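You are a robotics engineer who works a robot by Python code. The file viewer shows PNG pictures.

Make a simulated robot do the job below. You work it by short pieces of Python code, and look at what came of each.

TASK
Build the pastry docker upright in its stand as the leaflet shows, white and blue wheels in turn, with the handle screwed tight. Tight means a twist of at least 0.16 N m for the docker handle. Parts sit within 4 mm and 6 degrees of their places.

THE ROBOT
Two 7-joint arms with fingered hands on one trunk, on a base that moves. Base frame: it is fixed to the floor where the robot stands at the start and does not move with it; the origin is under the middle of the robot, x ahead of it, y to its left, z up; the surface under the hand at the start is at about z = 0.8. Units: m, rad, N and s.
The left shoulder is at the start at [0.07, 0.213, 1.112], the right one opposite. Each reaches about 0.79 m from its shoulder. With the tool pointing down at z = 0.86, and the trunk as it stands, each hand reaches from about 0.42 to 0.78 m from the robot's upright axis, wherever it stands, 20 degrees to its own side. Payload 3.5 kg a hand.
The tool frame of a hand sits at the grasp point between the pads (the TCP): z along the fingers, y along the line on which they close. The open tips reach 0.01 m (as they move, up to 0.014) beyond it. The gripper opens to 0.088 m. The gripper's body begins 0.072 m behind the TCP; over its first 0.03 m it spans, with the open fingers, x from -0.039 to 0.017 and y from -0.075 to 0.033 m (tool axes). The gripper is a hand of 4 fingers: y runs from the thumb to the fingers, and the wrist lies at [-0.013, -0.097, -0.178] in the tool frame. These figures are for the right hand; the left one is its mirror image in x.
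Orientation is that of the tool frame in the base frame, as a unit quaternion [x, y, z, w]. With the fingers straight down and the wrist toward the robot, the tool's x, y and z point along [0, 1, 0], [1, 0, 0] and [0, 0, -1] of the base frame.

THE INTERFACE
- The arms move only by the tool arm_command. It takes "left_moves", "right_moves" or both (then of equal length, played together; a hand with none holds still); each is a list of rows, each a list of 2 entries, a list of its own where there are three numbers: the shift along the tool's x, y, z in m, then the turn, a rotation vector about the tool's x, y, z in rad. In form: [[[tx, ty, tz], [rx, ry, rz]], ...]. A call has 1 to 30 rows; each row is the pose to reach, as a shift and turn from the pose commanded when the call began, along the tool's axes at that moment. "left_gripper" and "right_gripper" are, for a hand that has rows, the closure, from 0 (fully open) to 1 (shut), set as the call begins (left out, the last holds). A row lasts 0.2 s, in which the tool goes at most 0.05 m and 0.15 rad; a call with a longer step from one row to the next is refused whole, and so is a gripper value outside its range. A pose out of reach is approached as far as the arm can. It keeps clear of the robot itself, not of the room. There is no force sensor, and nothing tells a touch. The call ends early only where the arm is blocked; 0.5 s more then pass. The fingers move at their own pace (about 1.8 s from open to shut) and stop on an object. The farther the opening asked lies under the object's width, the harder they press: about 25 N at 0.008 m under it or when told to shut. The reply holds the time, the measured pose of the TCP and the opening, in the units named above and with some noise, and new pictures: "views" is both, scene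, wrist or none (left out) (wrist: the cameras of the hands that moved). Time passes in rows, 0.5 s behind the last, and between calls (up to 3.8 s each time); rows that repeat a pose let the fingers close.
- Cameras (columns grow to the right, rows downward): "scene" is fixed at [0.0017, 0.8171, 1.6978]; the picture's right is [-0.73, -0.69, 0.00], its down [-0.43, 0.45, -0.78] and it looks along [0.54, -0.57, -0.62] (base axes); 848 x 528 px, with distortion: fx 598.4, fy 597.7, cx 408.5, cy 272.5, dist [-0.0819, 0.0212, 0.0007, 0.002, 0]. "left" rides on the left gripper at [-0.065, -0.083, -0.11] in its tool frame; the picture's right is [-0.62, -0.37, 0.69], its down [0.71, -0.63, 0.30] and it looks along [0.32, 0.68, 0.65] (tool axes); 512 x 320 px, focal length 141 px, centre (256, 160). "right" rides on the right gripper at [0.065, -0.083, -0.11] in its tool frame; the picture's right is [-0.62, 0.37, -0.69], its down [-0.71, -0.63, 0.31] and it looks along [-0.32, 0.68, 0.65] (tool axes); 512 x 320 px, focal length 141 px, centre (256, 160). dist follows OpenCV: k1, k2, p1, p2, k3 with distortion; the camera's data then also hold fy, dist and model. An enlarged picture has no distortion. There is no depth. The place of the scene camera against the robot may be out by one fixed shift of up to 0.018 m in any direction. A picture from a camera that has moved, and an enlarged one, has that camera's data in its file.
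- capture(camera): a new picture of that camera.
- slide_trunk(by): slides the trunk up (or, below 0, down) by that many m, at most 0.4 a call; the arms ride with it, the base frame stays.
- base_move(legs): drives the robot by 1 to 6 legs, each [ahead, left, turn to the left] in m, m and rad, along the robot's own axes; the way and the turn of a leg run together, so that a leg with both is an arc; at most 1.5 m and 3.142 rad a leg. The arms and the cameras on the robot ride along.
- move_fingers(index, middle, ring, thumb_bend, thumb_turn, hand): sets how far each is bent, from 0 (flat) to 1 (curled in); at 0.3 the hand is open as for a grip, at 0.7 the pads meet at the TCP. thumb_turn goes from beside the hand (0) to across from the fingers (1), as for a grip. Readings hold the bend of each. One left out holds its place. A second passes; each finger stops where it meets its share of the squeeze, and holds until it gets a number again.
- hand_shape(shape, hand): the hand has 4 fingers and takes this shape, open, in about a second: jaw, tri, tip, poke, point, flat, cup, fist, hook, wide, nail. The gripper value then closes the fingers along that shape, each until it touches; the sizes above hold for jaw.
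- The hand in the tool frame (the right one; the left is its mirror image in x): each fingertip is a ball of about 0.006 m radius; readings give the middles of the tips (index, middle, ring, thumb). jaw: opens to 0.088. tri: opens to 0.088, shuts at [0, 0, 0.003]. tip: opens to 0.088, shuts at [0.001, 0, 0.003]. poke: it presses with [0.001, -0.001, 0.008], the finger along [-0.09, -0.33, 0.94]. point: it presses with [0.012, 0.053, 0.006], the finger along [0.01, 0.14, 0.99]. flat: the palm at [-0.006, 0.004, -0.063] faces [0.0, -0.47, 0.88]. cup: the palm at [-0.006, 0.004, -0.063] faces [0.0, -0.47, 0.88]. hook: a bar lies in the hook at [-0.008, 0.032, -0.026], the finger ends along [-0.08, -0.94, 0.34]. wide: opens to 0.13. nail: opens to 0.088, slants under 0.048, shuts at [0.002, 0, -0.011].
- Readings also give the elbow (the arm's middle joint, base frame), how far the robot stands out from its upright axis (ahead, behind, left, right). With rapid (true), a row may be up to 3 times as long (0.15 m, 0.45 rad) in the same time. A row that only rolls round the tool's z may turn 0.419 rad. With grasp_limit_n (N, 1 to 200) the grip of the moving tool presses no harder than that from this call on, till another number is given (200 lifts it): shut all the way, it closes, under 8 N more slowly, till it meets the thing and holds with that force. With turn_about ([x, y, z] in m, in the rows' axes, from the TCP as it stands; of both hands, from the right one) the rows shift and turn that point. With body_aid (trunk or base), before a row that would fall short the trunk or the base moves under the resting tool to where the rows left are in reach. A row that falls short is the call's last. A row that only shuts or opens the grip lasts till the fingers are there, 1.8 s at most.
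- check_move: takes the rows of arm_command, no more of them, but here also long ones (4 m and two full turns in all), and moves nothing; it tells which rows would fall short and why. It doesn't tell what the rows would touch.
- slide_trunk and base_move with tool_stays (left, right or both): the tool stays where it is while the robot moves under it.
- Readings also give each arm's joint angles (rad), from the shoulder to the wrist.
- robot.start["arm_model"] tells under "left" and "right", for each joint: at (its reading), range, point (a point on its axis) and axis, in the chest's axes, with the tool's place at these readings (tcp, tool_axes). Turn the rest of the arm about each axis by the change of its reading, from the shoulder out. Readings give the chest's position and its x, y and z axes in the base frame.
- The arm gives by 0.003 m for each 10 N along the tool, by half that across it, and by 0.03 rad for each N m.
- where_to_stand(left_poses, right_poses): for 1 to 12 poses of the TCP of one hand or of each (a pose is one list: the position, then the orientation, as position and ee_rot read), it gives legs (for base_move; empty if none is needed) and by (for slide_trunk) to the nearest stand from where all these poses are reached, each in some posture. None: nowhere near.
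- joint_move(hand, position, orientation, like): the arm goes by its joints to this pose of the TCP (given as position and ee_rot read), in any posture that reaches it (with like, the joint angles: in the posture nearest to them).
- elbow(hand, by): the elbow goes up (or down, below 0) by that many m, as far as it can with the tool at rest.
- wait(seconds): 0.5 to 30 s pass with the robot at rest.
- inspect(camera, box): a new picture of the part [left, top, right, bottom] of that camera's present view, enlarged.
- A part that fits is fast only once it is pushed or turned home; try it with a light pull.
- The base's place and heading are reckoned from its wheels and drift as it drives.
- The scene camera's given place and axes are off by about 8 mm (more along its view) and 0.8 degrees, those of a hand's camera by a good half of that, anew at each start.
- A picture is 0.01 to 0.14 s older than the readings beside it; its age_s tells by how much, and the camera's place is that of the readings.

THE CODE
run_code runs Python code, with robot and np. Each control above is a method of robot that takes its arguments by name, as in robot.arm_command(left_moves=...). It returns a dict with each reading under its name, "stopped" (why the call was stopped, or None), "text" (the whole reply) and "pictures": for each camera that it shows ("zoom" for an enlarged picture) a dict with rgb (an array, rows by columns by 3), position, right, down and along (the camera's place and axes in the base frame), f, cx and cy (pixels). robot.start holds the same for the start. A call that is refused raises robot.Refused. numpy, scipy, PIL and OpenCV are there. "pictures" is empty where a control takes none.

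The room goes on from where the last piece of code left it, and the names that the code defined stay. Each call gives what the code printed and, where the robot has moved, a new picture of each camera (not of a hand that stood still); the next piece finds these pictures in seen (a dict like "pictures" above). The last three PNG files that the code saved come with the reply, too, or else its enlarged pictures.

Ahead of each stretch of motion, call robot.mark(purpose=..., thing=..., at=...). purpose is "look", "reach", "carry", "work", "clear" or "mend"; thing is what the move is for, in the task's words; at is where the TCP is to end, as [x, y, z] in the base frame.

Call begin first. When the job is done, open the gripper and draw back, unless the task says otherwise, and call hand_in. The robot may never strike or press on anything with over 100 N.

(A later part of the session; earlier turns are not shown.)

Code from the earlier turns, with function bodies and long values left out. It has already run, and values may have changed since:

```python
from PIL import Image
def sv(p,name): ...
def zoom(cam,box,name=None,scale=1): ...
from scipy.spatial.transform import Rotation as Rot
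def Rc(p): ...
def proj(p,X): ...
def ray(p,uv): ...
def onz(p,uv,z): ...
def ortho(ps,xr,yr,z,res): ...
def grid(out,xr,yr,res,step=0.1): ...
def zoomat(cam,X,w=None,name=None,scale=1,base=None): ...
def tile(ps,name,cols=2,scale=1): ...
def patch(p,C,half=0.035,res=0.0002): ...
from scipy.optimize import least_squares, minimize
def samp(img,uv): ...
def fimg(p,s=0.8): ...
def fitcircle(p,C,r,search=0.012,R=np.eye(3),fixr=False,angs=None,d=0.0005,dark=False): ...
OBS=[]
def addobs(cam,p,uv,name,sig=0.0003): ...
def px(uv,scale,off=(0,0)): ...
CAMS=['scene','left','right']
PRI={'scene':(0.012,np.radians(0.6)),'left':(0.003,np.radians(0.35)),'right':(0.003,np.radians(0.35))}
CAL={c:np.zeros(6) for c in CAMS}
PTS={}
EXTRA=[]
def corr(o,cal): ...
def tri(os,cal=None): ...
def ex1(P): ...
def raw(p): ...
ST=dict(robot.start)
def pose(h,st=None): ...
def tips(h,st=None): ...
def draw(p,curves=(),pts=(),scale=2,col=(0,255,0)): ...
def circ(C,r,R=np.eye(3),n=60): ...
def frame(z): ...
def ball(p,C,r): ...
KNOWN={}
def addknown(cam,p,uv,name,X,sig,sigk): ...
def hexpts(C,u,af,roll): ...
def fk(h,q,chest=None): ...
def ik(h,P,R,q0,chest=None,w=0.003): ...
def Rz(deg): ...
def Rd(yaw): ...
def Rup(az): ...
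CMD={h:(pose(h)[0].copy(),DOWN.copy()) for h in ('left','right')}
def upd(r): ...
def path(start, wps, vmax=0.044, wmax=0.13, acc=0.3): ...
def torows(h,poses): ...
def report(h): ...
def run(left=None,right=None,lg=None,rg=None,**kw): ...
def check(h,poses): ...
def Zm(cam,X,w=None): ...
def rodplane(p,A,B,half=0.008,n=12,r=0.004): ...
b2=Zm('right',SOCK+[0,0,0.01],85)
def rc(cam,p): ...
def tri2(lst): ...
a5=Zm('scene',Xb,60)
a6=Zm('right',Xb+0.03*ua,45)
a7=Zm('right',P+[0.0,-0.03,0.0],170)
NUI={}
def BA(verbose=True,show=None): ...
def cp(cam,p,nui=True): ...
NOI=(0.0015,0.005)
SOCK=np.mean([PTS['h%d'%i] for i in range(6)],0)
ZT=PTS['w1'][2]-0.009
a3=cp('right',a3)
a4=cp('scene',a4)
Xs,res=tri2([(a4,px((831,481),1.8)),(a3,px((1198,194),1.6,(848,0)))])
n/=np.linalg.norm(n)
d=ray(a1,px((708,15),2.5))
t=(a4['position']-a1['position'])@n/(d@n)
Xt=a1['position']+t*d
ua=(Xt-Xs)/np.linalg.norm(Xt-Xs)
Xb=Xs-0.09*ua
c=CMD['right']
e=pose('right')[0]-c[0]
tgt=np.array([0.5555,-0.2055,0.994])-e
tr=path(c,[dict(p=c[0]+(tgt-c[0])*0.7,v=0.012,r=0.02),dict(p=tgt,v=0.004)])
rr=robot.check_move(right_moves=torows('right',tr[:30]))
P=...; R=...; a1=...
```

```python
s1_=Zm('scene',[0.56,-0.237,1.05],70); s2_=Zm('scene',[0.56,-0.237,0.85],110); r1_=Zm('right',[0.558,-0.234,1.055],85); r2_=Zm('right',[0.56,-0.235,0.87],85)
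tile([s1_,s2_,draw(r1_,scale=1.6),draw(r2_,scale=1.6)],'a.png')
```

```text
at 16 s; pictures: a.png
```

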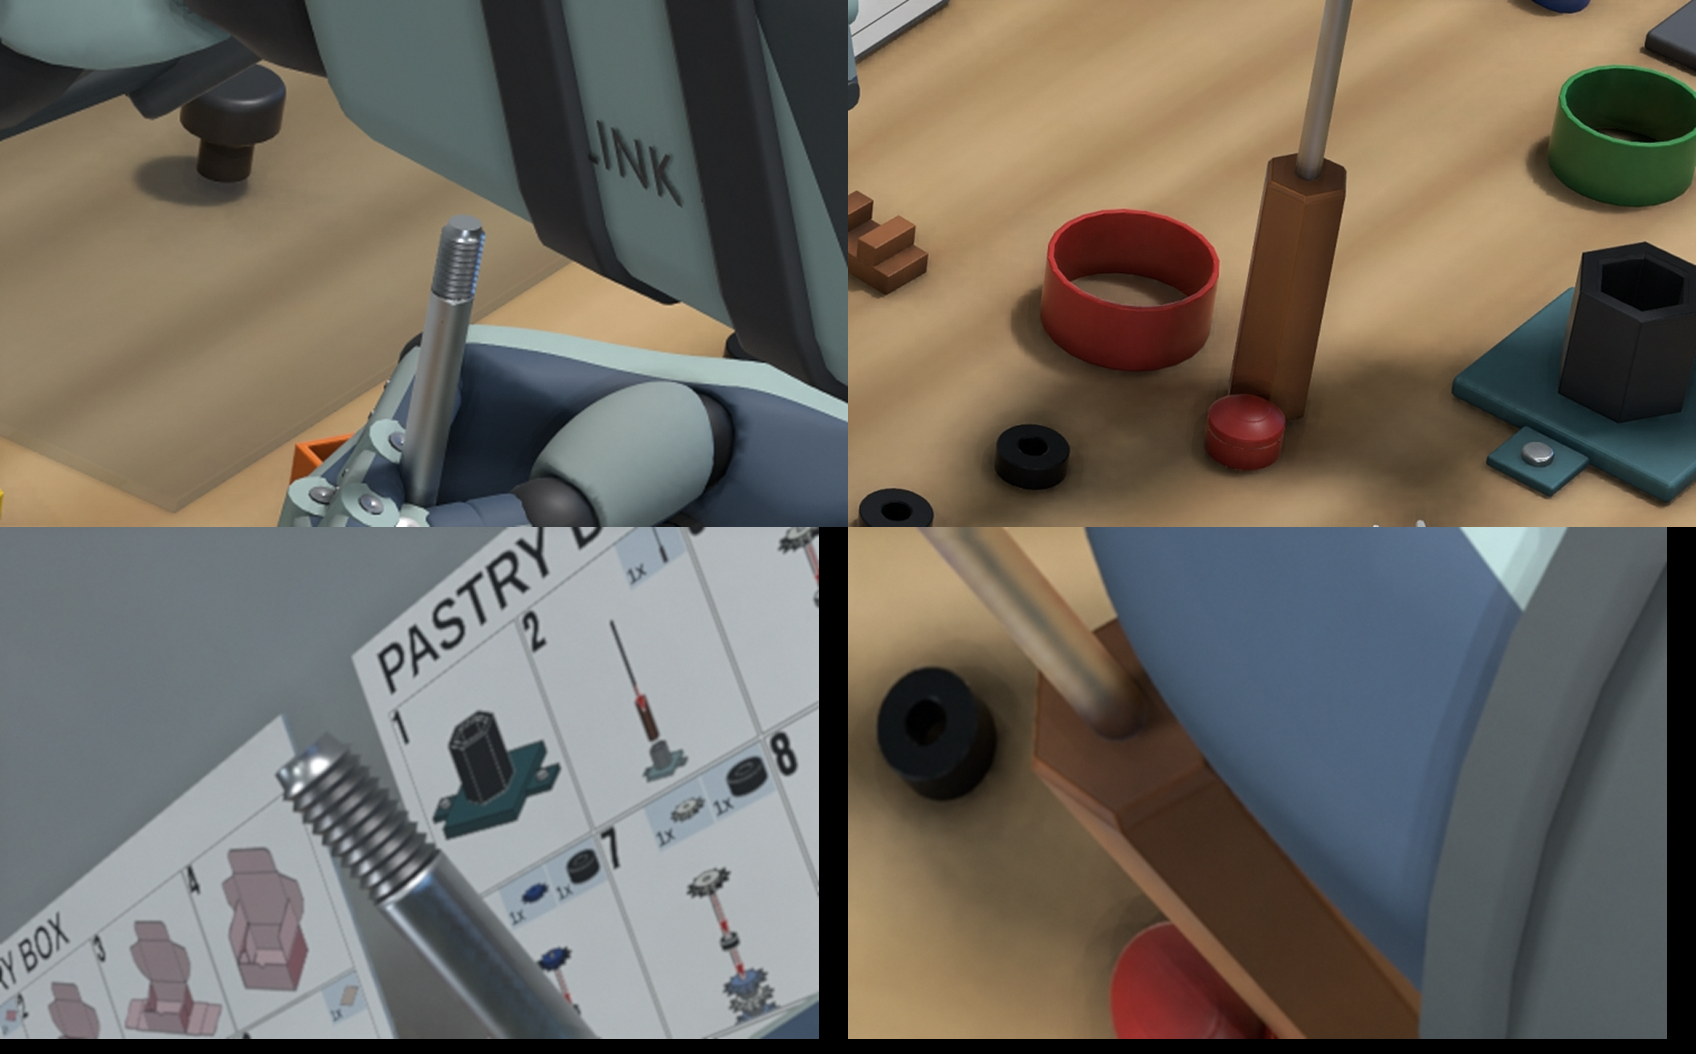

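```python
Xt,res=tri2([(s1_,(464,224)),(r1_,px((304,753),1.6,(0,527)))]); print('tip',Xt,res)
Xs,res=tri2([(s2_,px((1309,174),1,(848,0))),(r2_,px((1122,712),1.6,(848,527)))]); print('sh',Xs,res)
ua=(Xt-Xs)/np.linalg.norm(Xt-Xs); print(np.linalg.norm(Xt-Xs),ua,np.degrees(np.arccos(ua[2])))
print('thread start',tri2([(s1_,(453,293)),(r1_,px((410,878),1.6,(0,527)))]))
for uv in ((1036,762),(1119,829),(1208,770)):
    x=onz(r2_,px(uv,1.6,(848,527)),Xs[2]-0.0015)-Xs; print(x,np.degrees(np.arctan2(x[1],x[0]))%60,np.linalg.norm(x[:2]))
P,R=pose('right'); print(R.T@(Xs+ua*(P[2]-Xs[2])-P))
```

```text
tip [ 0.5568 -0.2327  1.064 ] [0.56, 0.56]
sh [ 0.5583 -0.2308  0.8908] [0.8, 0.8]
0.173179604416973 [-0.0084 -0.011   0.9999] 0.794223918002573
thread start (array([ 0.5567, -0.2326,  1.05  ]), [0.67, 0.67])
[-0.0053  0.0121 -0.0015] 53.71290658849499 0.013255766162466431
[-0.0124  0.0008 -0.0015] 56.39597684983758 0.012425189148671962
[-0.0048 -0.0099 -0.0015] 4.25041848744776 0.01095259979993807
[-0.0007  0.0013 -0.0274]
at 16 s; pictures: none, as the robot has not moved
```

```python
c=CMD['right']
r=run(right=[(c[0]+[0,0,0.002],c[1])]*5,rg=0.94)
s1_=Zm('scene',[0.558,-0.232,1.03],70); s2_=Zm('scene',[0.56,-0.237,0.85],110); r1_=Zm('right',[0.558,-0.232,1.03],130); r2_=Zm('right',[0.56,-0.232,0.87],85)
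v=[[[Xs[0],Xs[1],0.801],[Xs[0],Xs[1],1.064]]]
tile([draw(s1_,v,[Xt],1),draw(s2_,v,[Xs],1),draw(r1_,v,[Xt],scale=1.6),draw(r2_,v,[Xs],scale=1.6)],'a.png')
```

```text
right t 17.1 pos [ 0.5562 -0.2043  0.9963] err mm [-1.3  2.6  1.2] rot mrad [-3.  -1.  -3.6] w 0.0047 chest z 1.1123
  q [1.953, 0.92, 0.295, 1.602, -1.023, -0.251, 0.206] tips [[0.0064, -0.0003, 0.0008], [-0.0079, -0.0073, -0.0048], [-0.0211, -0.0058, -0.0441], [-0.0008, 0.0004, -0.0029]]
at 17 s; pictures: scene, right, a.png
```

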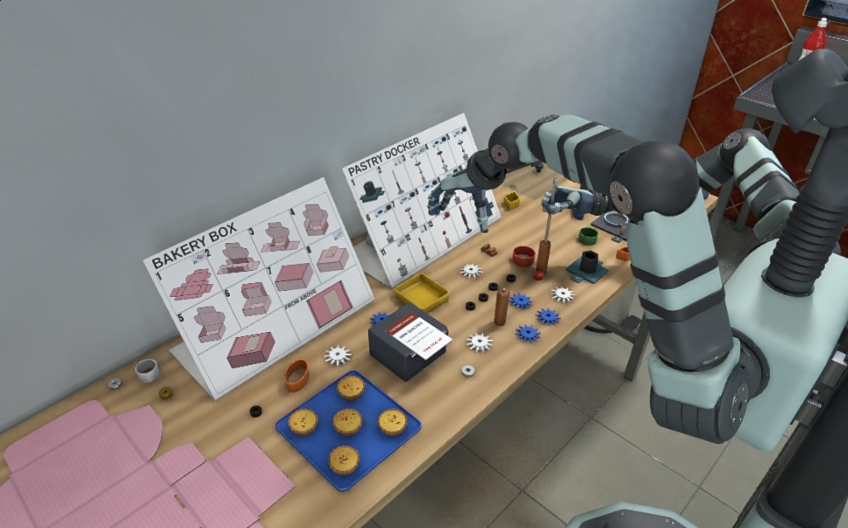

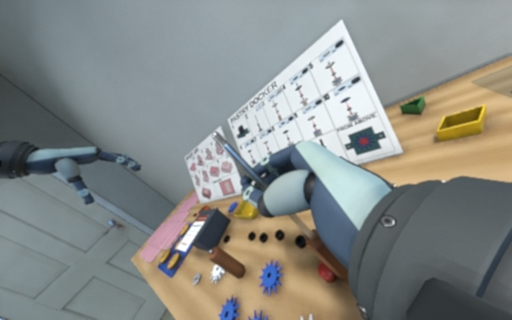

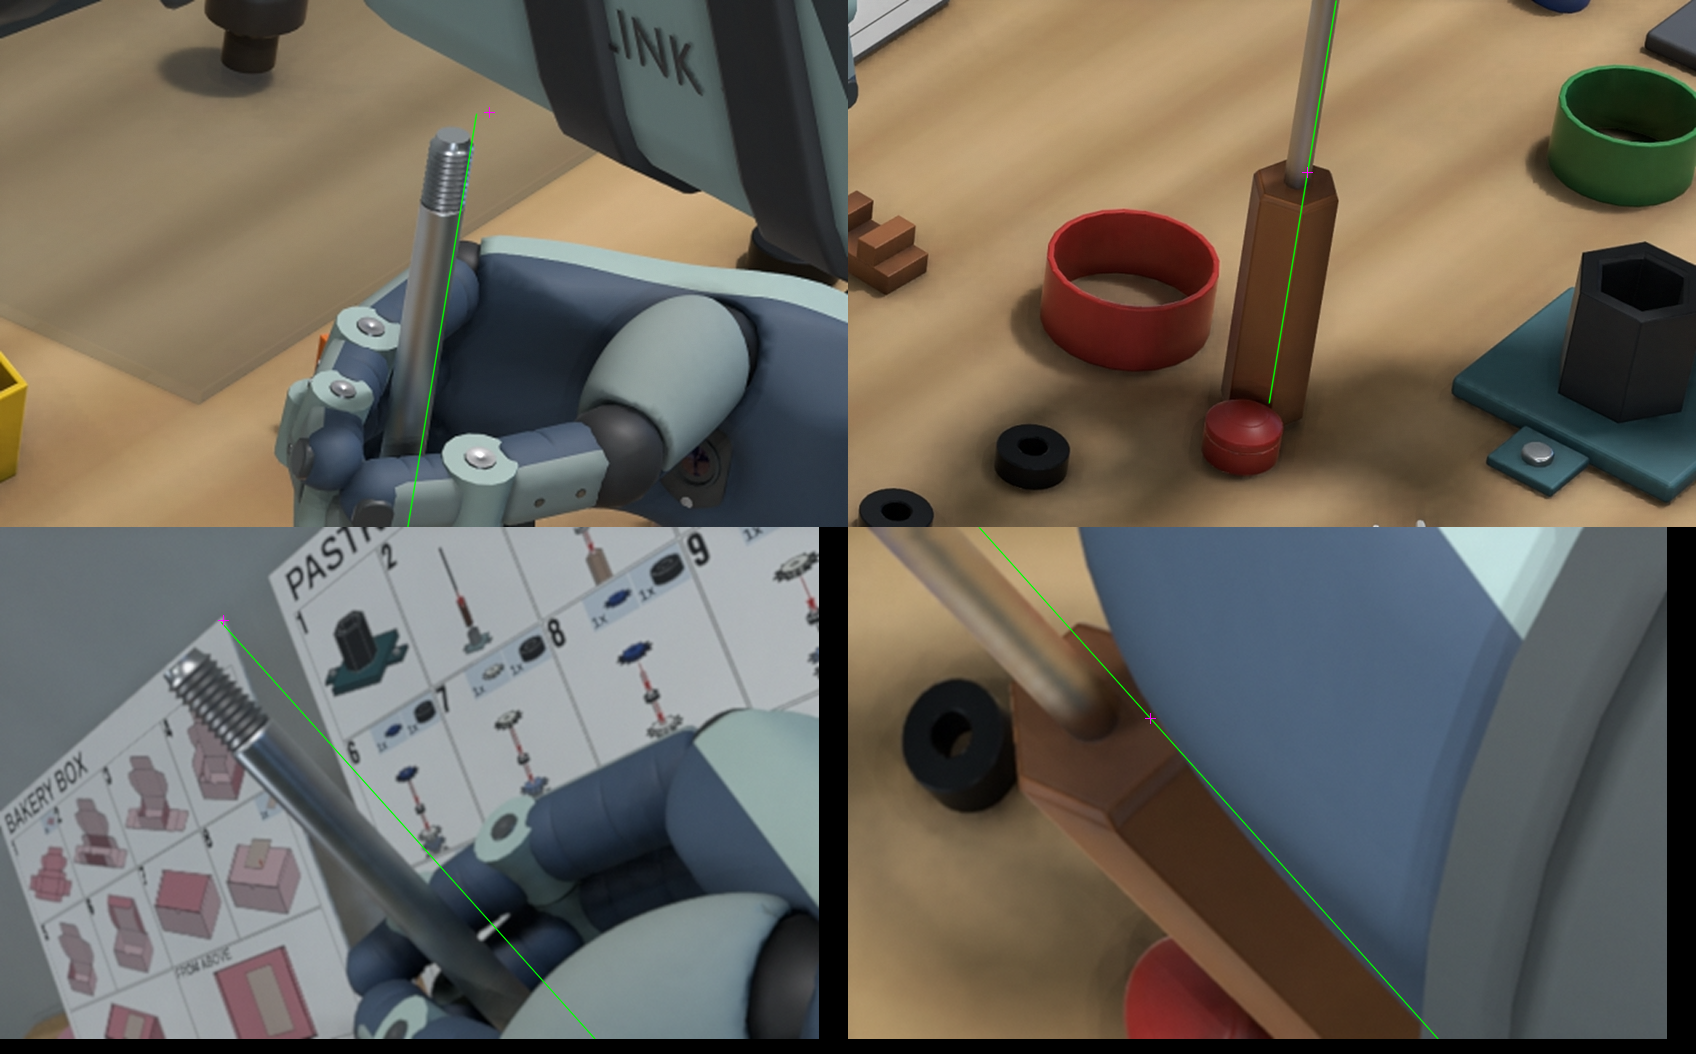

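```python
Xt,res=tri2([(s1_,(452,136)),(r1_,px((179,664),1.6,(0,527)))]); print('tip',Xt,res)
Xs,res=tri2([(s2_,px((1298,180),1,(848,0))),(r2_,px((1089,713),1.6,(848,527)))]); print('sh',Xs,res)
ua=(Xt-Xs)/np.linalg.norm(Xt-Xs); print(np.linalg.norm(Xt-Xs),ua,np.degrees(np.arccos(ua[2])))
P,R=pose('right'); print(R.T@(Xs+ua*(P[2]-Xs[2])-P))
print(r['text'])
T=tips('right')
a1=Zm('scene',P+[0,-0.015,-0.005],45); a2=Zm('right',P+[0,-0.015,0.0],70); a3=Zm('scene',[Xs[0],Xs[1],0.81],45); a4=Zm('scene',[Xs[0],Xs[1],0.885],30)
tile([draw(a1,[ball(a1,t,0.006) for t in T]+[[Xs,Xt]],[],1),draw(a2,[ball(a2,t,0.006) for t in T]+[[Xs,Xt]],[],1.6),a3,a4],'a.png')
```

```text
tip [ 0.557  -0.2209  1.0637] [0.22, 0.22]
sh [ 0.5575 -0.2237  0.8923] [0.39, 0.39]
0.17136997315132246 [-0.0027  0.0161  0.9999] 0.9350845800903466
[-0.0001  0.0016 -0.0177]
time_s: 17.1
left_position: [0.5508, 0.1111, 1.1216]
left_ee_rot: [0.708, 0.707, -0.001, -0.001]
left_gripper_width: 0.0878
left_shape: jaw
left_bend: [0.3, 0.3, 0.3, 0.3, 0.97]
left_fingertips: [[-0.0052, 0.0489, 0.0017], [0.009, 0.0496, 0.0033], [0.0228, 0.0499, 0.0003], [-0.0003, -0.0497, 0.0014]]
left_joint angles: [2.791, 0.101, 0.506, 1.663, 0.543, -0.49, -0.065]
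left_elbow: [0.1976, 0.2271, 1.3806]
right_position: [0.5562, -0.2043, 0.9963]
right_ee_rot: [0.509, 0.492, 0.508, -0.49]
right_gripper_width: 0.0047
right_shape: tri
right_bend: [0.72, 0.76, 0.93, 0.78, 1.0]
right_fingertips: [[0.0064, -0.0003, 0.0008], [-0.0079, -0.0073, -0.0048], [-0.0211, -0.0058, -0.0441], [-0.0008, 0.0004, -0.0029]]
right_joint angles: [1.953, 0.92, 0.295, 1.602, -1.023, -0.251, 0.206]
right_elbow: [0.2534, -0.4432, 1.156]
right joints allow a turn about the tool's z of: [2.443, -0.873]
trunk travel left (down, up): [-0.675, 0.165]
robot x, y, heading: [-0.0003, -0.0015, -0.002]
stands out: [0.615, 0.265, 0.29, 0.515]
chest position: [0.0038, -0.0002, 1.1123]
chest axes: [[1.0, 0.0, -0.003], [0.0, 1.0, 0.0012], [0.003, -0.0012, 1.0]]
at 17 s; pictures: a.png
```

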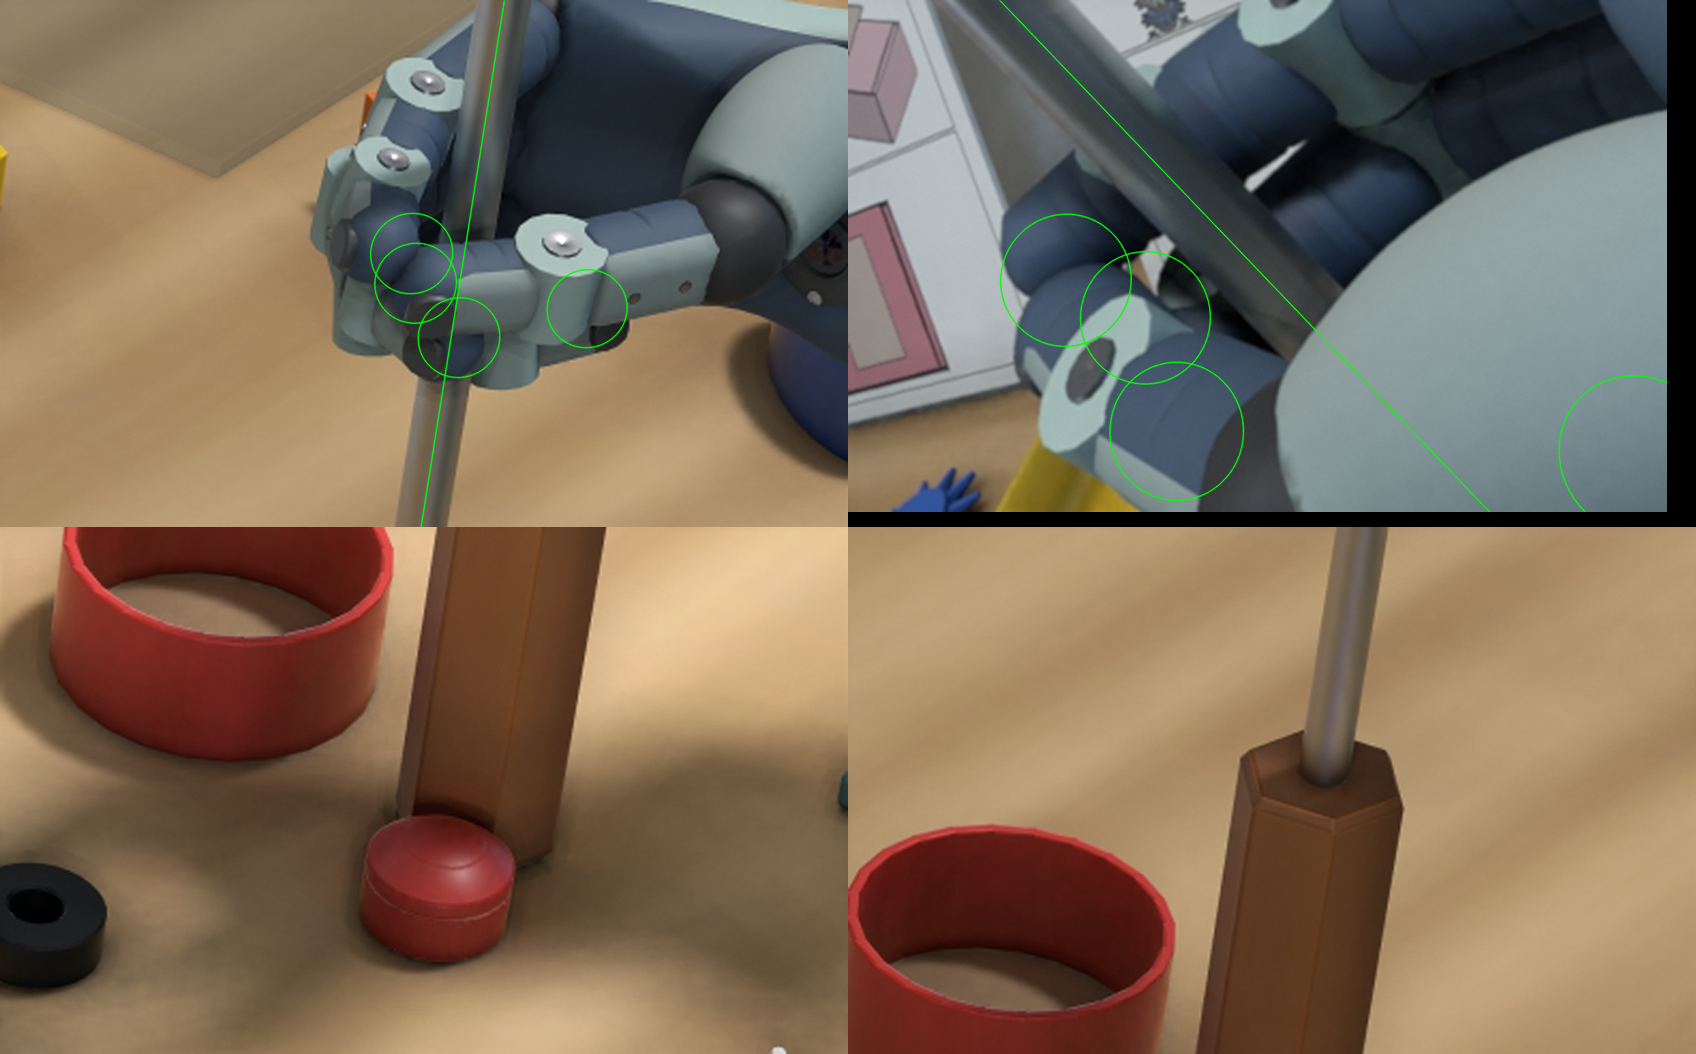

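```python
c=CMD['right']
r=run(right=[(c[0]+[0,-0.002*min(1,(i+1)/2),0],c[1]) for i in range(6)],rg=0.62)
P,R=pose('right'); T=tips('right')
s1_=Zm('scene',[0.558,-0.224,1.025],70); s2_=Zm('scene',[0.558,-0.224,0.85],90); r1_=Zm('right',[0.558,-0.224,1.03],130); r2_=Zm('right',[0.558,-0.224,0.87],85)
v=[[[Xs[0],Xs[1],0.801],[Xs[0],Xs[1],1.064]]]
tile([draw(s1_,v,[Xt],1),draw(s2_,v,[Xs],1),draw(r1_,v,[Xt],scale=1.6),draw(r2_,v,[Xs],scale=1.6)],'a.png')
```

```text
right t 18.7 pos [ 0.5557 -0.2063  0.9962] err mm [-1.8  2.6  1.1] rot mrad [-1.  -1.  -3.6] w 0.032 chest z 1.1123
  q [1.95, 0.922, 0.297, 1.593, -1.026, -0.258, 0.211] tips [[0.0076, 0.0231, 0.0041], [-0.007, 0.0225, 0.0021], [-0.0213, -0.0061, -0.0472], [0.001, -0.0232, 0.0033]]
at 19 s; pictures: scene, right, a.png
```

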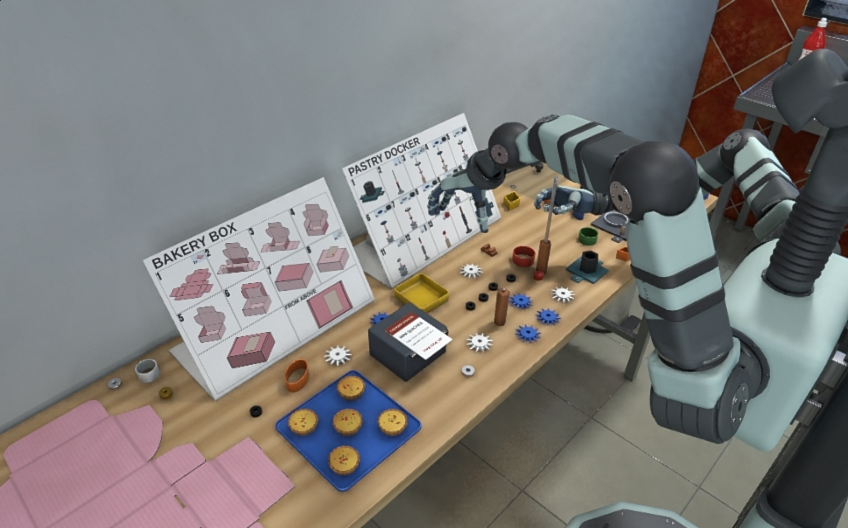

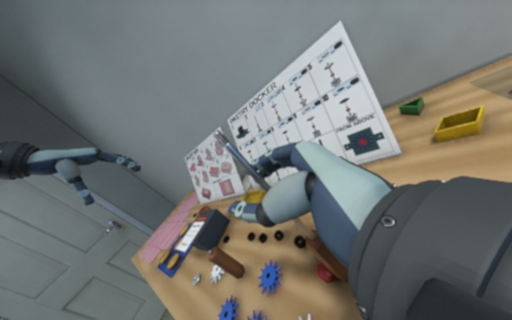

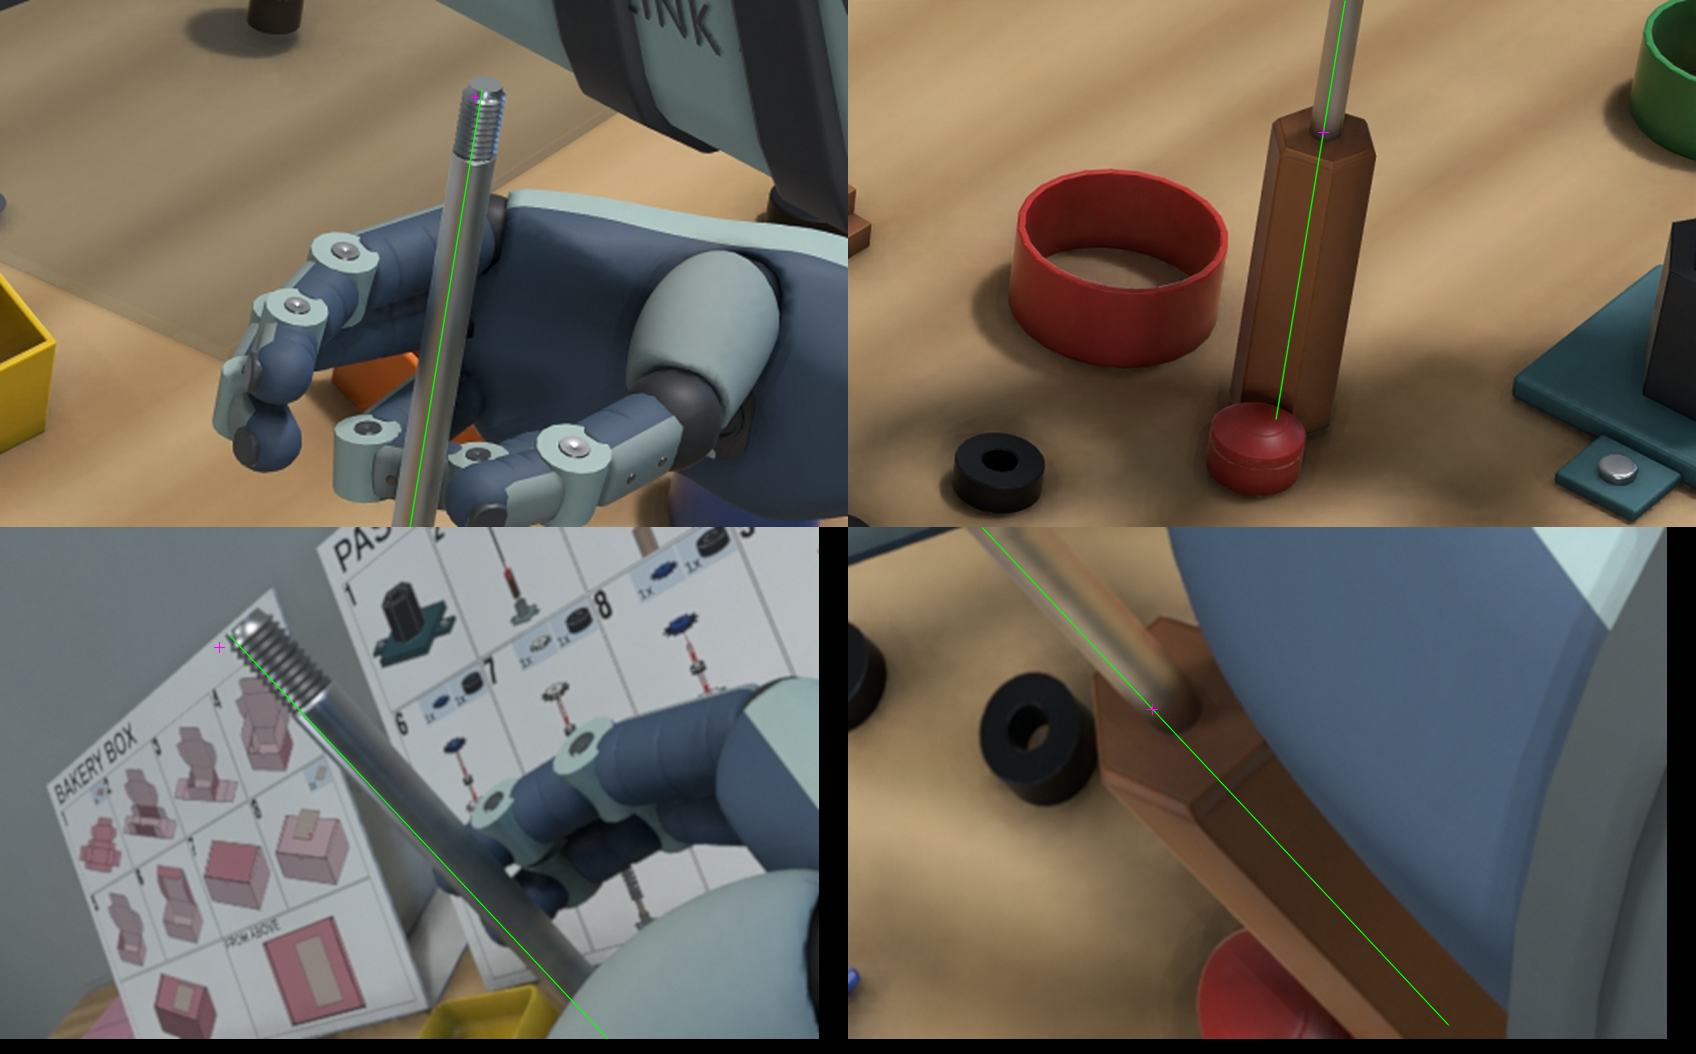

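```python
Xt,res=tri2([(s1_,(485,86)),(r1_,px((243,622),1.6,(0,527)))]); print('tip',Xt,res)
Xs,res=tri2([(s2_,px((1325,130),1,(848,0))),(r2_,px((1174,707),1.6,(848,527)))]); print('sh',Xs,res)
ua=(Xt-Xs)/np.linalg.norm(Xt-Xs); print(np.linalg.norm(Xt-Xs),ua,np.degrees(np.arccos(ua[2])))
def hexv(C,af,ang): 
    t=np.radians(ang+60*np.arange(7)); return np.array(C)+af/np.sqrt(3)*np.stack([np.cos(t),np.sin(t),0*t],-1)
def prism(C,af,ang,z0,z1):
    a=hexv([C[0],C[1],z0],af,ang); b=hexv([C[0],C[1],z1],af,ang); return [a,b]+[[a[i],b[i]] for i in range(6)]
s3=Zm('scene',[Xs[0],Xs[1],0.885],24); r3=Zm('right',[Xs[0],Xs[1],0.885],45)
tile([draw(s3,scale=1),draw(r3,scale=1.6)],'a.png')
```

```text
tip [ 0.5583 -0.2262  1.0637] [0.42, 0.42]
sh [ 0.5583 -0.2261  0.8913] [0.03, 0.03]
0.17242176385669206 [ 0.0004 -0.0008  1.    ] 0.05008292579416017
at 19 s; pictures: a.png
```

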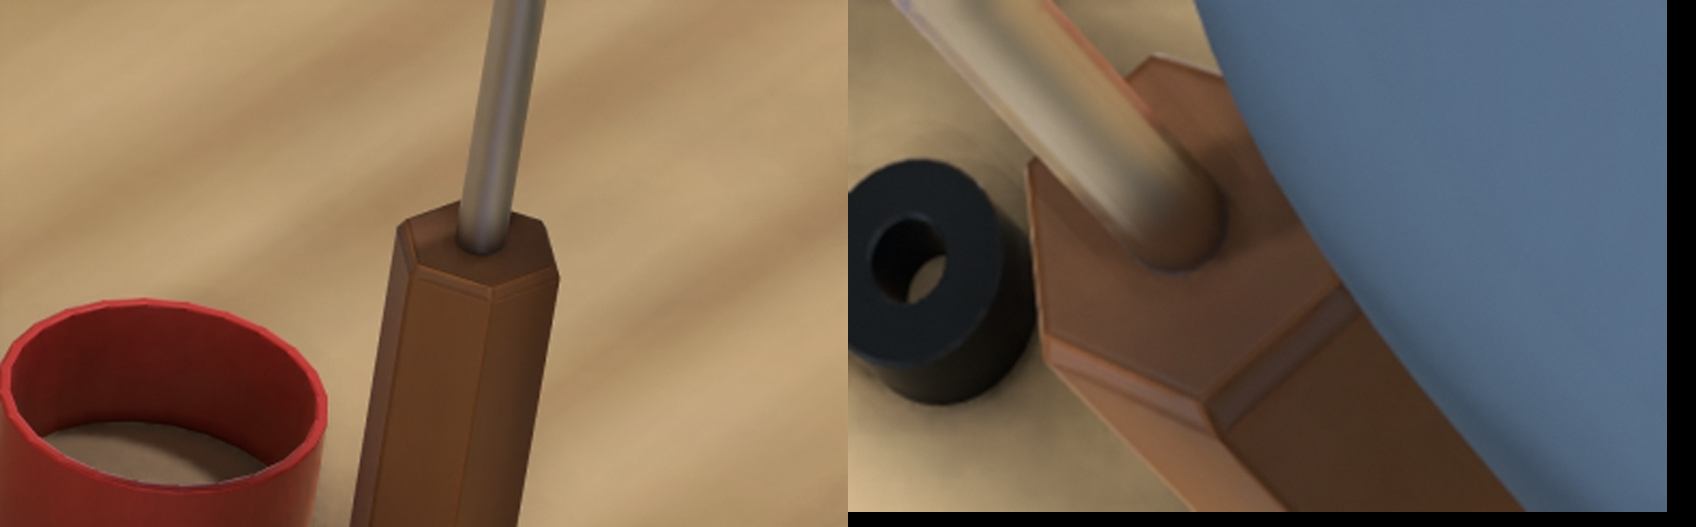

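```python
V=np.array([onz(r3,px(uv,1.6,(848,0)),0.8913) for uv in ((1155,57),(1031,160),(1047,335),(1205,398),(1338,285))])
d=np.diff(V,axis=0); print(np.degrees(np.arctan2(d[:,1],d[:,0]))%60,np.linalg.norm(d,axis=1)); print((V[0]+V[3])/2,(V[1]+V[4])/2)
def Rside(az,tilt):  # tool y at azimuth az, fingers tilted down by tilt
    R=Rup(az); return R@Rot.from_euler('y',-tilt,degrees=True).as_matrix()
print(Rside(0,20))
qq=np.array(ST['right_joint angles'])
for az in (-35,-15,0,15,30):
  for P_ in ([0.5583,-0.2261,0.879],[0.478,-0.307,0.886]):
    q,e1,e2=ik('right',np.array(P_),Rside(az,20),qq); print(az,P_,q.round(2),round(e1,4),round(e2,3),fk('right',q)[2][3:].round(3).tolist())
```

```text
[10.2845 11.3891 13.7331 11.0784] [0.0122 0.0127 0.0123 0.0117]
[ 0.5586 -0.2263  0.8913] [ 0.5585 -0.2261  0.8913]
[[ 0.      1.      0.    ]
 [ 0.342   0.      0.9397]
 [ 0.9397  0.     -0.342 ]]
-35 [0.5583, -0.2261, 0.879] [ 1.88  0.87  0.23  1.93 -0.85  0.56 -0.18] 0.0 0.0 [[0.265, -0.434, 1.146], [0.335, -0.364, 0.946], [0.381, -0.311, 0.928], [0.431, -0.296, 0.913]]
-35 [0.478, -0.307, 0.886] [ 2.17  1.07 -0.26  2.06 -1.06  0.31 -0.34] 0.0001 0.0 [[0.198, -0.475, 1.166], [0.242, -0.432, 0.951], [0.3, -0.392, 0.935], [0.351, -0.377, 0.92]]
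-15 [0.5583, -0.2261, 0.879] [ 1.88  0.85  0.17  1.67 -0.88  0.07 -0.08] 0.0 0.0 [[0.267, -0.432, 1.147], [0.367, -0.411, 0.948], [0.42, -0.367, 0.928], [0.463, -0.335, 0.913]]
-15 [0.478, -0.307, 0.886] [ 2.13  1.04 -0.23  1.78 -1.04 -0.13 -0.18] 0.0001 0.0 [[0.208, -0.47, 1.166], [0.279, -0.481, 0.954], [0.34, -0.448, 0.935], [0.383, -0.416, 0.92]]
0 [0.5583, -0.2261, 0.879] [ 1.77  0.81  0.23  1.39 -0.97 -0.28  0.04] 0.0 0.0 [[0.28, -0.422, 1.128], [0.404, -0.439, 0.942], [0.461, -0.398, 0.928], [0.495, -0.356, 0.913]]
0 [0.478, -0.307, 0.886] [ 1.97  1.03 -0.05  1.51 -1.08 -0.46 -0.06] 0.0 0.0 [[0.219, -0.467, 1.145], [0.317, -0.508, 0.948], [0.381, -0.479, 0.935], [0.414, -0.437, 0.92]]
15 [0.5583, -0.2261, 0.879] [ 1.53  0.77  0.5   0.99 -1.06 -0.7   0.19] 0.0001 0.001 [[0.29, -0.409, 1.079], [0.446, -0.453, 0.926], [0.509, -0.417, 0.928], [0.53, -0.368, 0.913]]
15 [0.478, -0.307, 0.886] [ 1.68  1.01  0.29  1.17 -1.18 -0.8   0.12] 0.0001 0.001 [[0.235, -0.459, 1.103], [0.362, -0.526, 0.932], [0.429, -0.498, 0.935], [0.45, -0.449, 0.92]]
30 [0.5583, -0.2261, 0.879] [ 1.28  0.72  1.16  0.69 -0.6  -1.32 -0.12] 0.0003 0.002 [[0.296, -0.388, 1.033], [0.488, -0.431, 0.926], [0.56, -0.423, 0.928], [0.568, -0.371, 0.913]]
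30 [0.478, -0.307, 0.886] [ 1.34  1.03  1.    0.96 -0.81 -1.35 -0.06] 0.0002 0.002 [[0.236, -0.453, 1.059], [0.408, -0.511, 0.929], [0.479, -0.504, 0.935], [0.488, -0.451, 0.92]]
at 19 s; pictures: none, as the robot has not moved
```

```python
def sync(h):
    CMD[h]=(pose(h)[0].copy(),CMD[h][1])
sync('right'); c=CMD['right']
AX=np.array([0.5584,-0.2262]); R1=Rside(-18.4,20)
zh=R1[:,2]*[1,1,0]; zh/=np.linalg.norm(zh)
Gp=np.array([*AX,0.878])-0.002*zh
tr=[c]+path(c,[dict(p=[Gp[0],Gp[1],0.985],R=Rside(-6,4),v=0.012,r=0.01),dict(p=[Gp[0],Gp[1],0.915],R=R1,v=0.02,r=0.01),dict(p=Gp,v=0.015)])
print(len(tr)); rr=robot.check_move(right_moves=torows('right',tr[:30])); print(rr['text'])
if 'every row is in reach' in rr['text']:
    robot.mark(purpose='mend',thing='docker axle with its handle',at=Gp.tolist())
    r=run(right=tr,rg=0.5)
    P,R=pose('right'); T=tips('right')
    a1=Zm('scene',P+[-0.02,-0.02,-0.01],130); a2=Zm('right',P,85)
    pr=prism(AX,0.024,11.6,0.801,0.891)
    Image.fromarray(draw(a1,[ball(a1,t,0.006) for t in T]+pr,[],1.6)).save('a.png'); Image.fromarray(draw(a2,[ball(a2,t,0.006) for t in T]+pr,[],2)).save('b.png')
```

```text
11
every row is in reach
right fingertips at the last pose, as now bent (base frame): [[0.582, -0.23, 0.884], [0.58, -0.236, 0.87], [0.537, -0.276, 0.874], [0.538, -0.219, 0.877]]
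right t 21.8 pos [ 0.5583 -0.2284  0.878 ] err mm [ 0.5 -0.3  0. ] rot mrad [0.3 2.1 3.7] w 0.0425 chest z 1.1123
  q [1.911, 0.862, 0.161, 1.733, -0.864, 0.141, -0.101] tips [[0.0083, 0.0278, 0.0031], [-0.0072, 0.0275, 0.0032], [-0.0213, -0.0061, -0.0472], [0.0, -0.0297, 0.0029]]
at 22 s; pictures: scene, right, a.png, b.png
```

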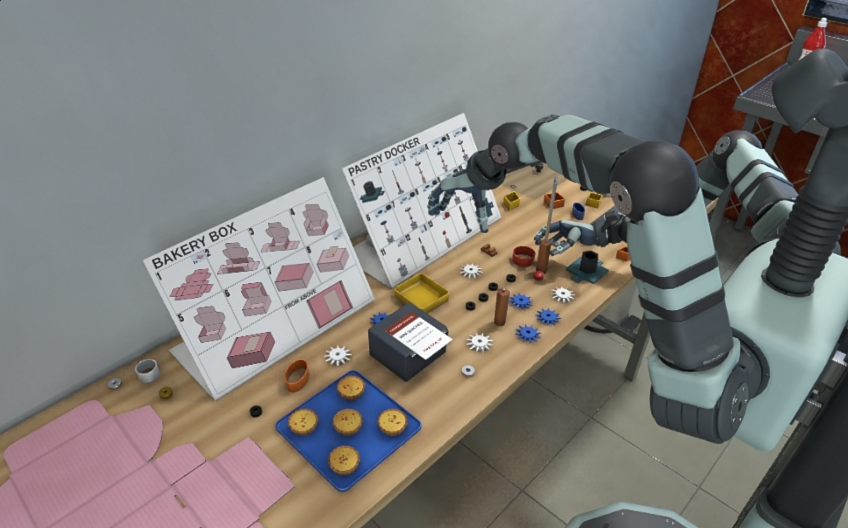

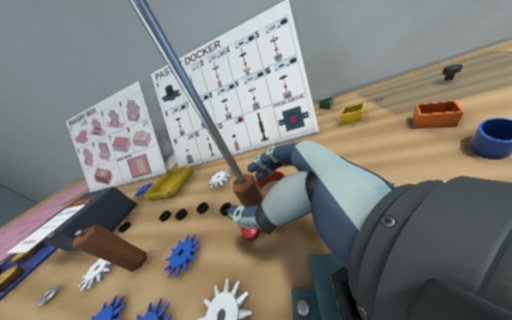

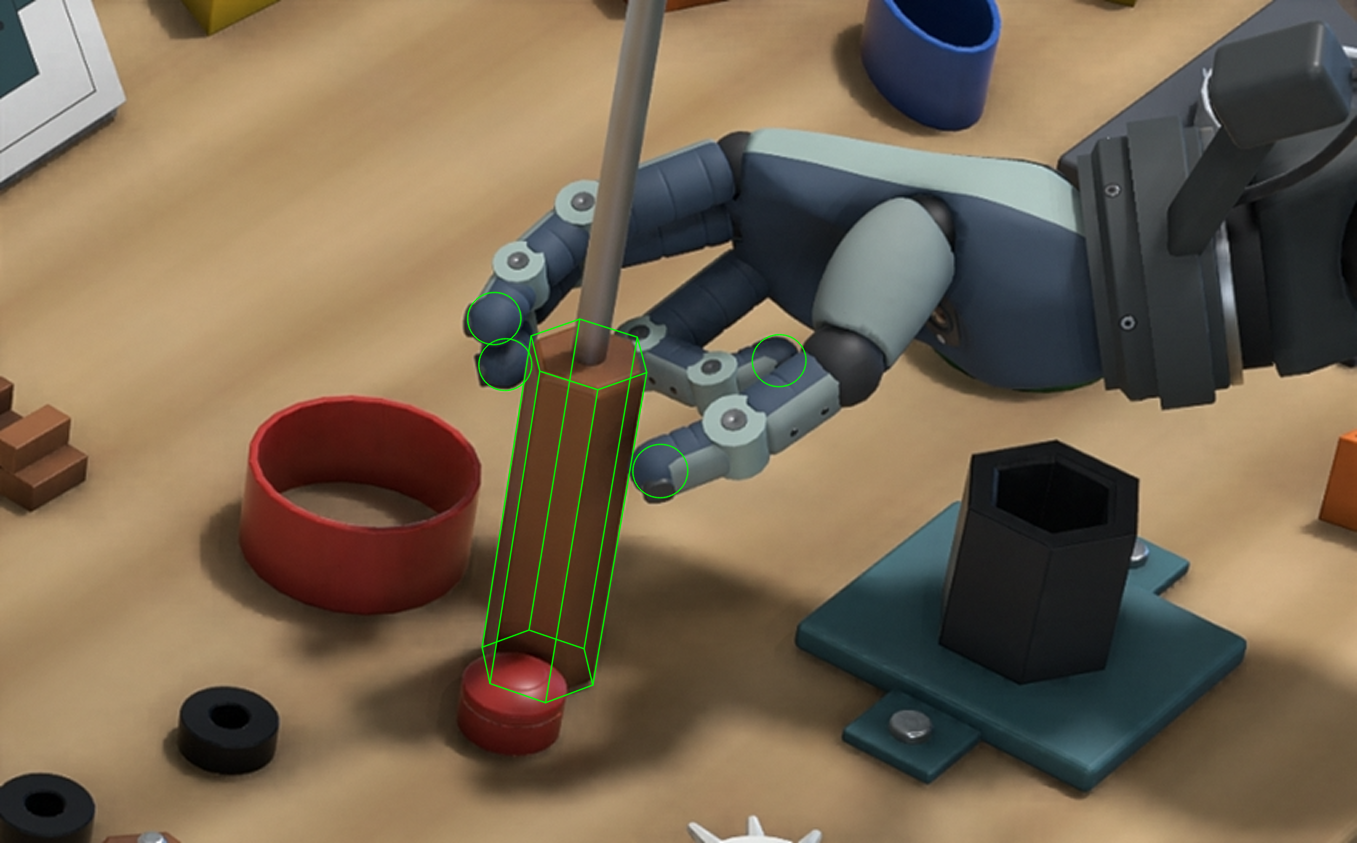

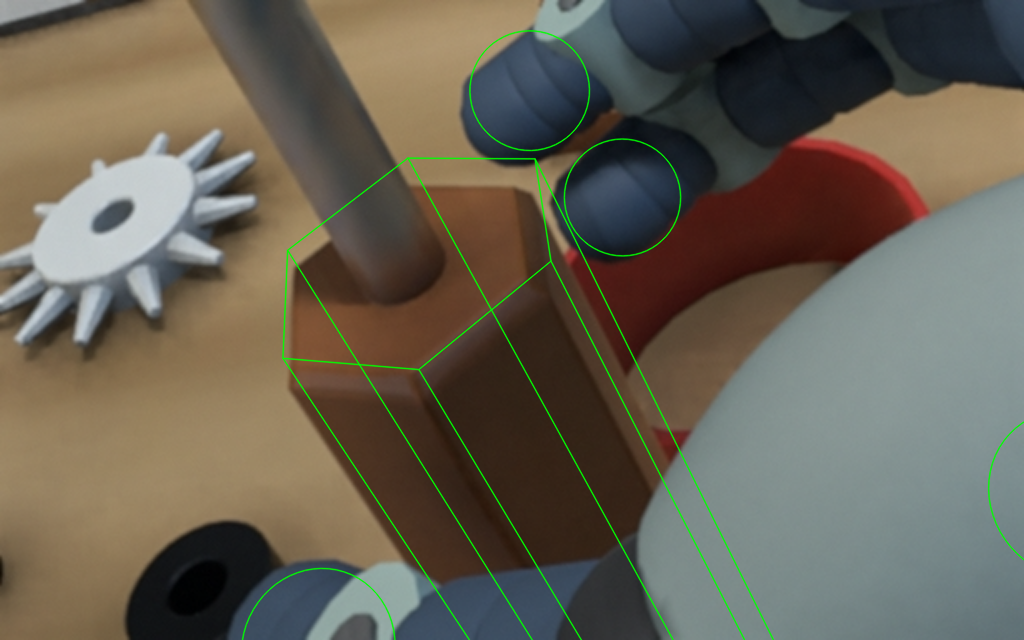

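```python
c=CMD['right']
r=run(right=[(c[0]+c[1]@[0,0.0005,0],c[1])]*6,rg=1.0,grasp_limit_n=15)
P,R=pose('right'); T=tips('right')
a1=Zm('scene',P+[0,0,-0.01],100); a2=Zm('right',P,85); a3=Zm('scene',[*AX,1.03],100); a4=Zm('right',[*AX,1.0],150)
v=[[[*AX,0.89],[*AX,1.064]]]
tile([draw(a1,[ball(a1,t,0.006) for t in T]+pr,[],1),draw(a2,[ball(a2,t,0.006) for t in T]+pr,[],1.6),draw(a3,v,[],1),draw(a4,v,[],1.6)],'a.png')
```

```text
right t 24.0 pos [ 0.5583 -0.2282  0.8782] err mm [0.1 0.1 0.2] rot mrad [0.7 4.4 5.3] w 0.0159 chest z 1.1123
  q [1.913, 0.864, 0.161, 1.735, -0.864, 0.143, -0.101] tips [[0.0071, 0.0123, 0.0035], [-0.0069, 0.0133, 0.0028], [-0.0217, -0.0052, -0.0522], [0.0001, -0.0169, 0.002]]
at 24 s; pictures: scene, right, a.png
```

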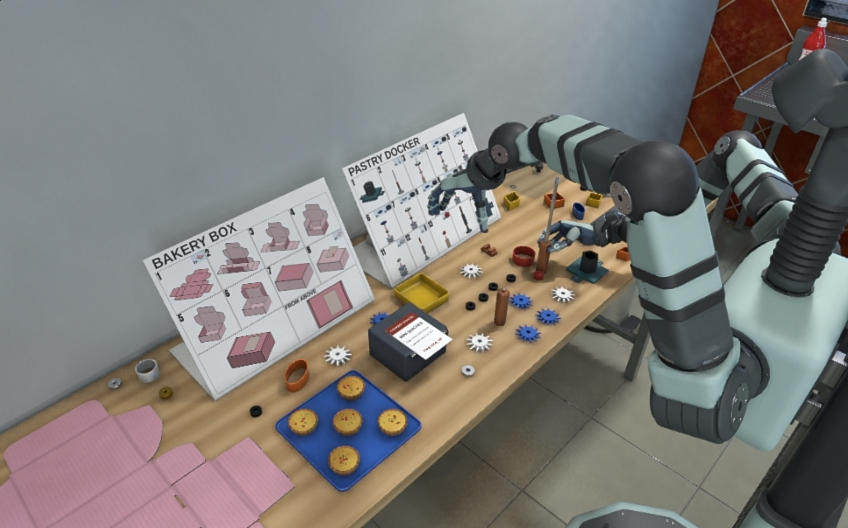

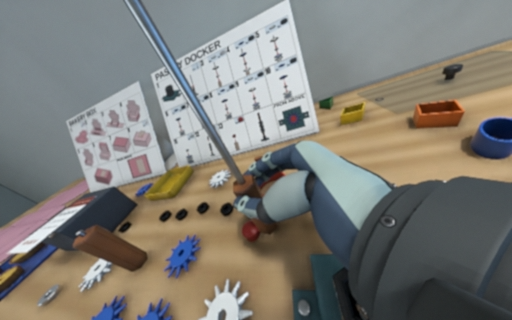

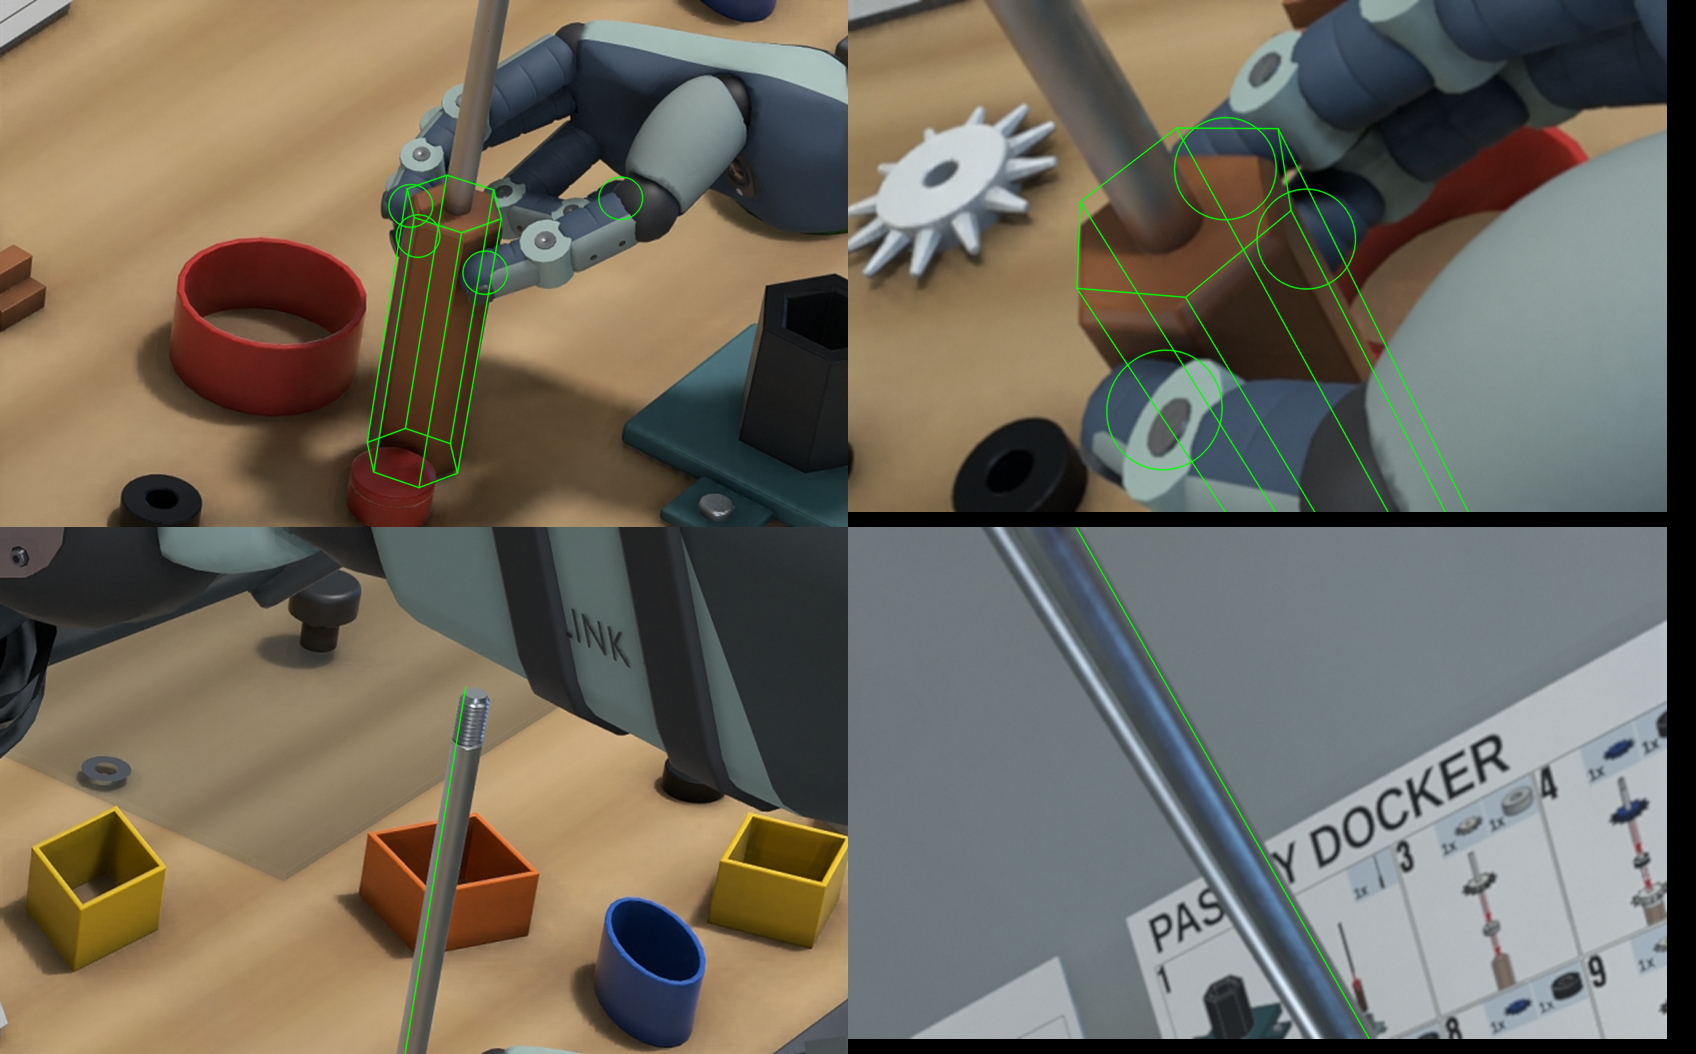

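```python
c=CMD['right']; R2=Rside(-31.8,20)
off=Rz(-13.4)@np.array([c[0][0]-AX[0],c[0][1]-AX[1],0])
Hp=np.array([SOCK[0],SOCK[1],0.878+0.047+0.009])+off
tr=path(c,[dict(p=c[0]+[0,0,0.066],v=0.018,r=0.02),dict(p=Hp+[0.008,0.008,0.008],R=R2,v=0.025,r=0.01),dict(p=Hp,v=0.01)])
print(len(tr))
robot.mark(purpose='carry',thing='docker axle with its handle',at=[Hp[0],Hp[1],0.8856])
r=run(right=tr)
P,R=pose('right'); T=tips('right')
a1=Zm('scene',SOCK+[0,0,0.05],100); a2=Zm('right',P+[0,0,0.005],85); a3=Zm('right',SOCK+[0,0,0.01],85); a4=Zm('right',P+[0,0,0.11],150)
v=[[[*SOCK[:2],0.85],[*SOCK[:2],1.12]]]; pr=prism(SOCK,0.024,-1.8,0.857,0.947)
tile([draw(a1,v+pr,[],1),draw(a2,v+pr,[],1.6),draw(a3,v+pr,[],1.6),draw(a4,v,[],1.6)],'a.png')
```

```text
10
right t 26.5 pos [ 0.4787 -0.3095  0.9331] err mm [ 1.5 -0.7 -0.9] rot mrad [ 2.6  2.1 -1. ] w 0.0156 chest z 1.1123
  q [2.606, 1.107, -0.476, 2.142, -0.843, 0.202, -0.278] tips [[0.0071, 0.0123, 0.0035], [-0.0069, 0.0133, 0.0028], [-0.0198, -0.0041, -0.0553], [-0.0005, -0.0181, 0.0018]]
at 26 s; pictures: scene, right, a.png
```

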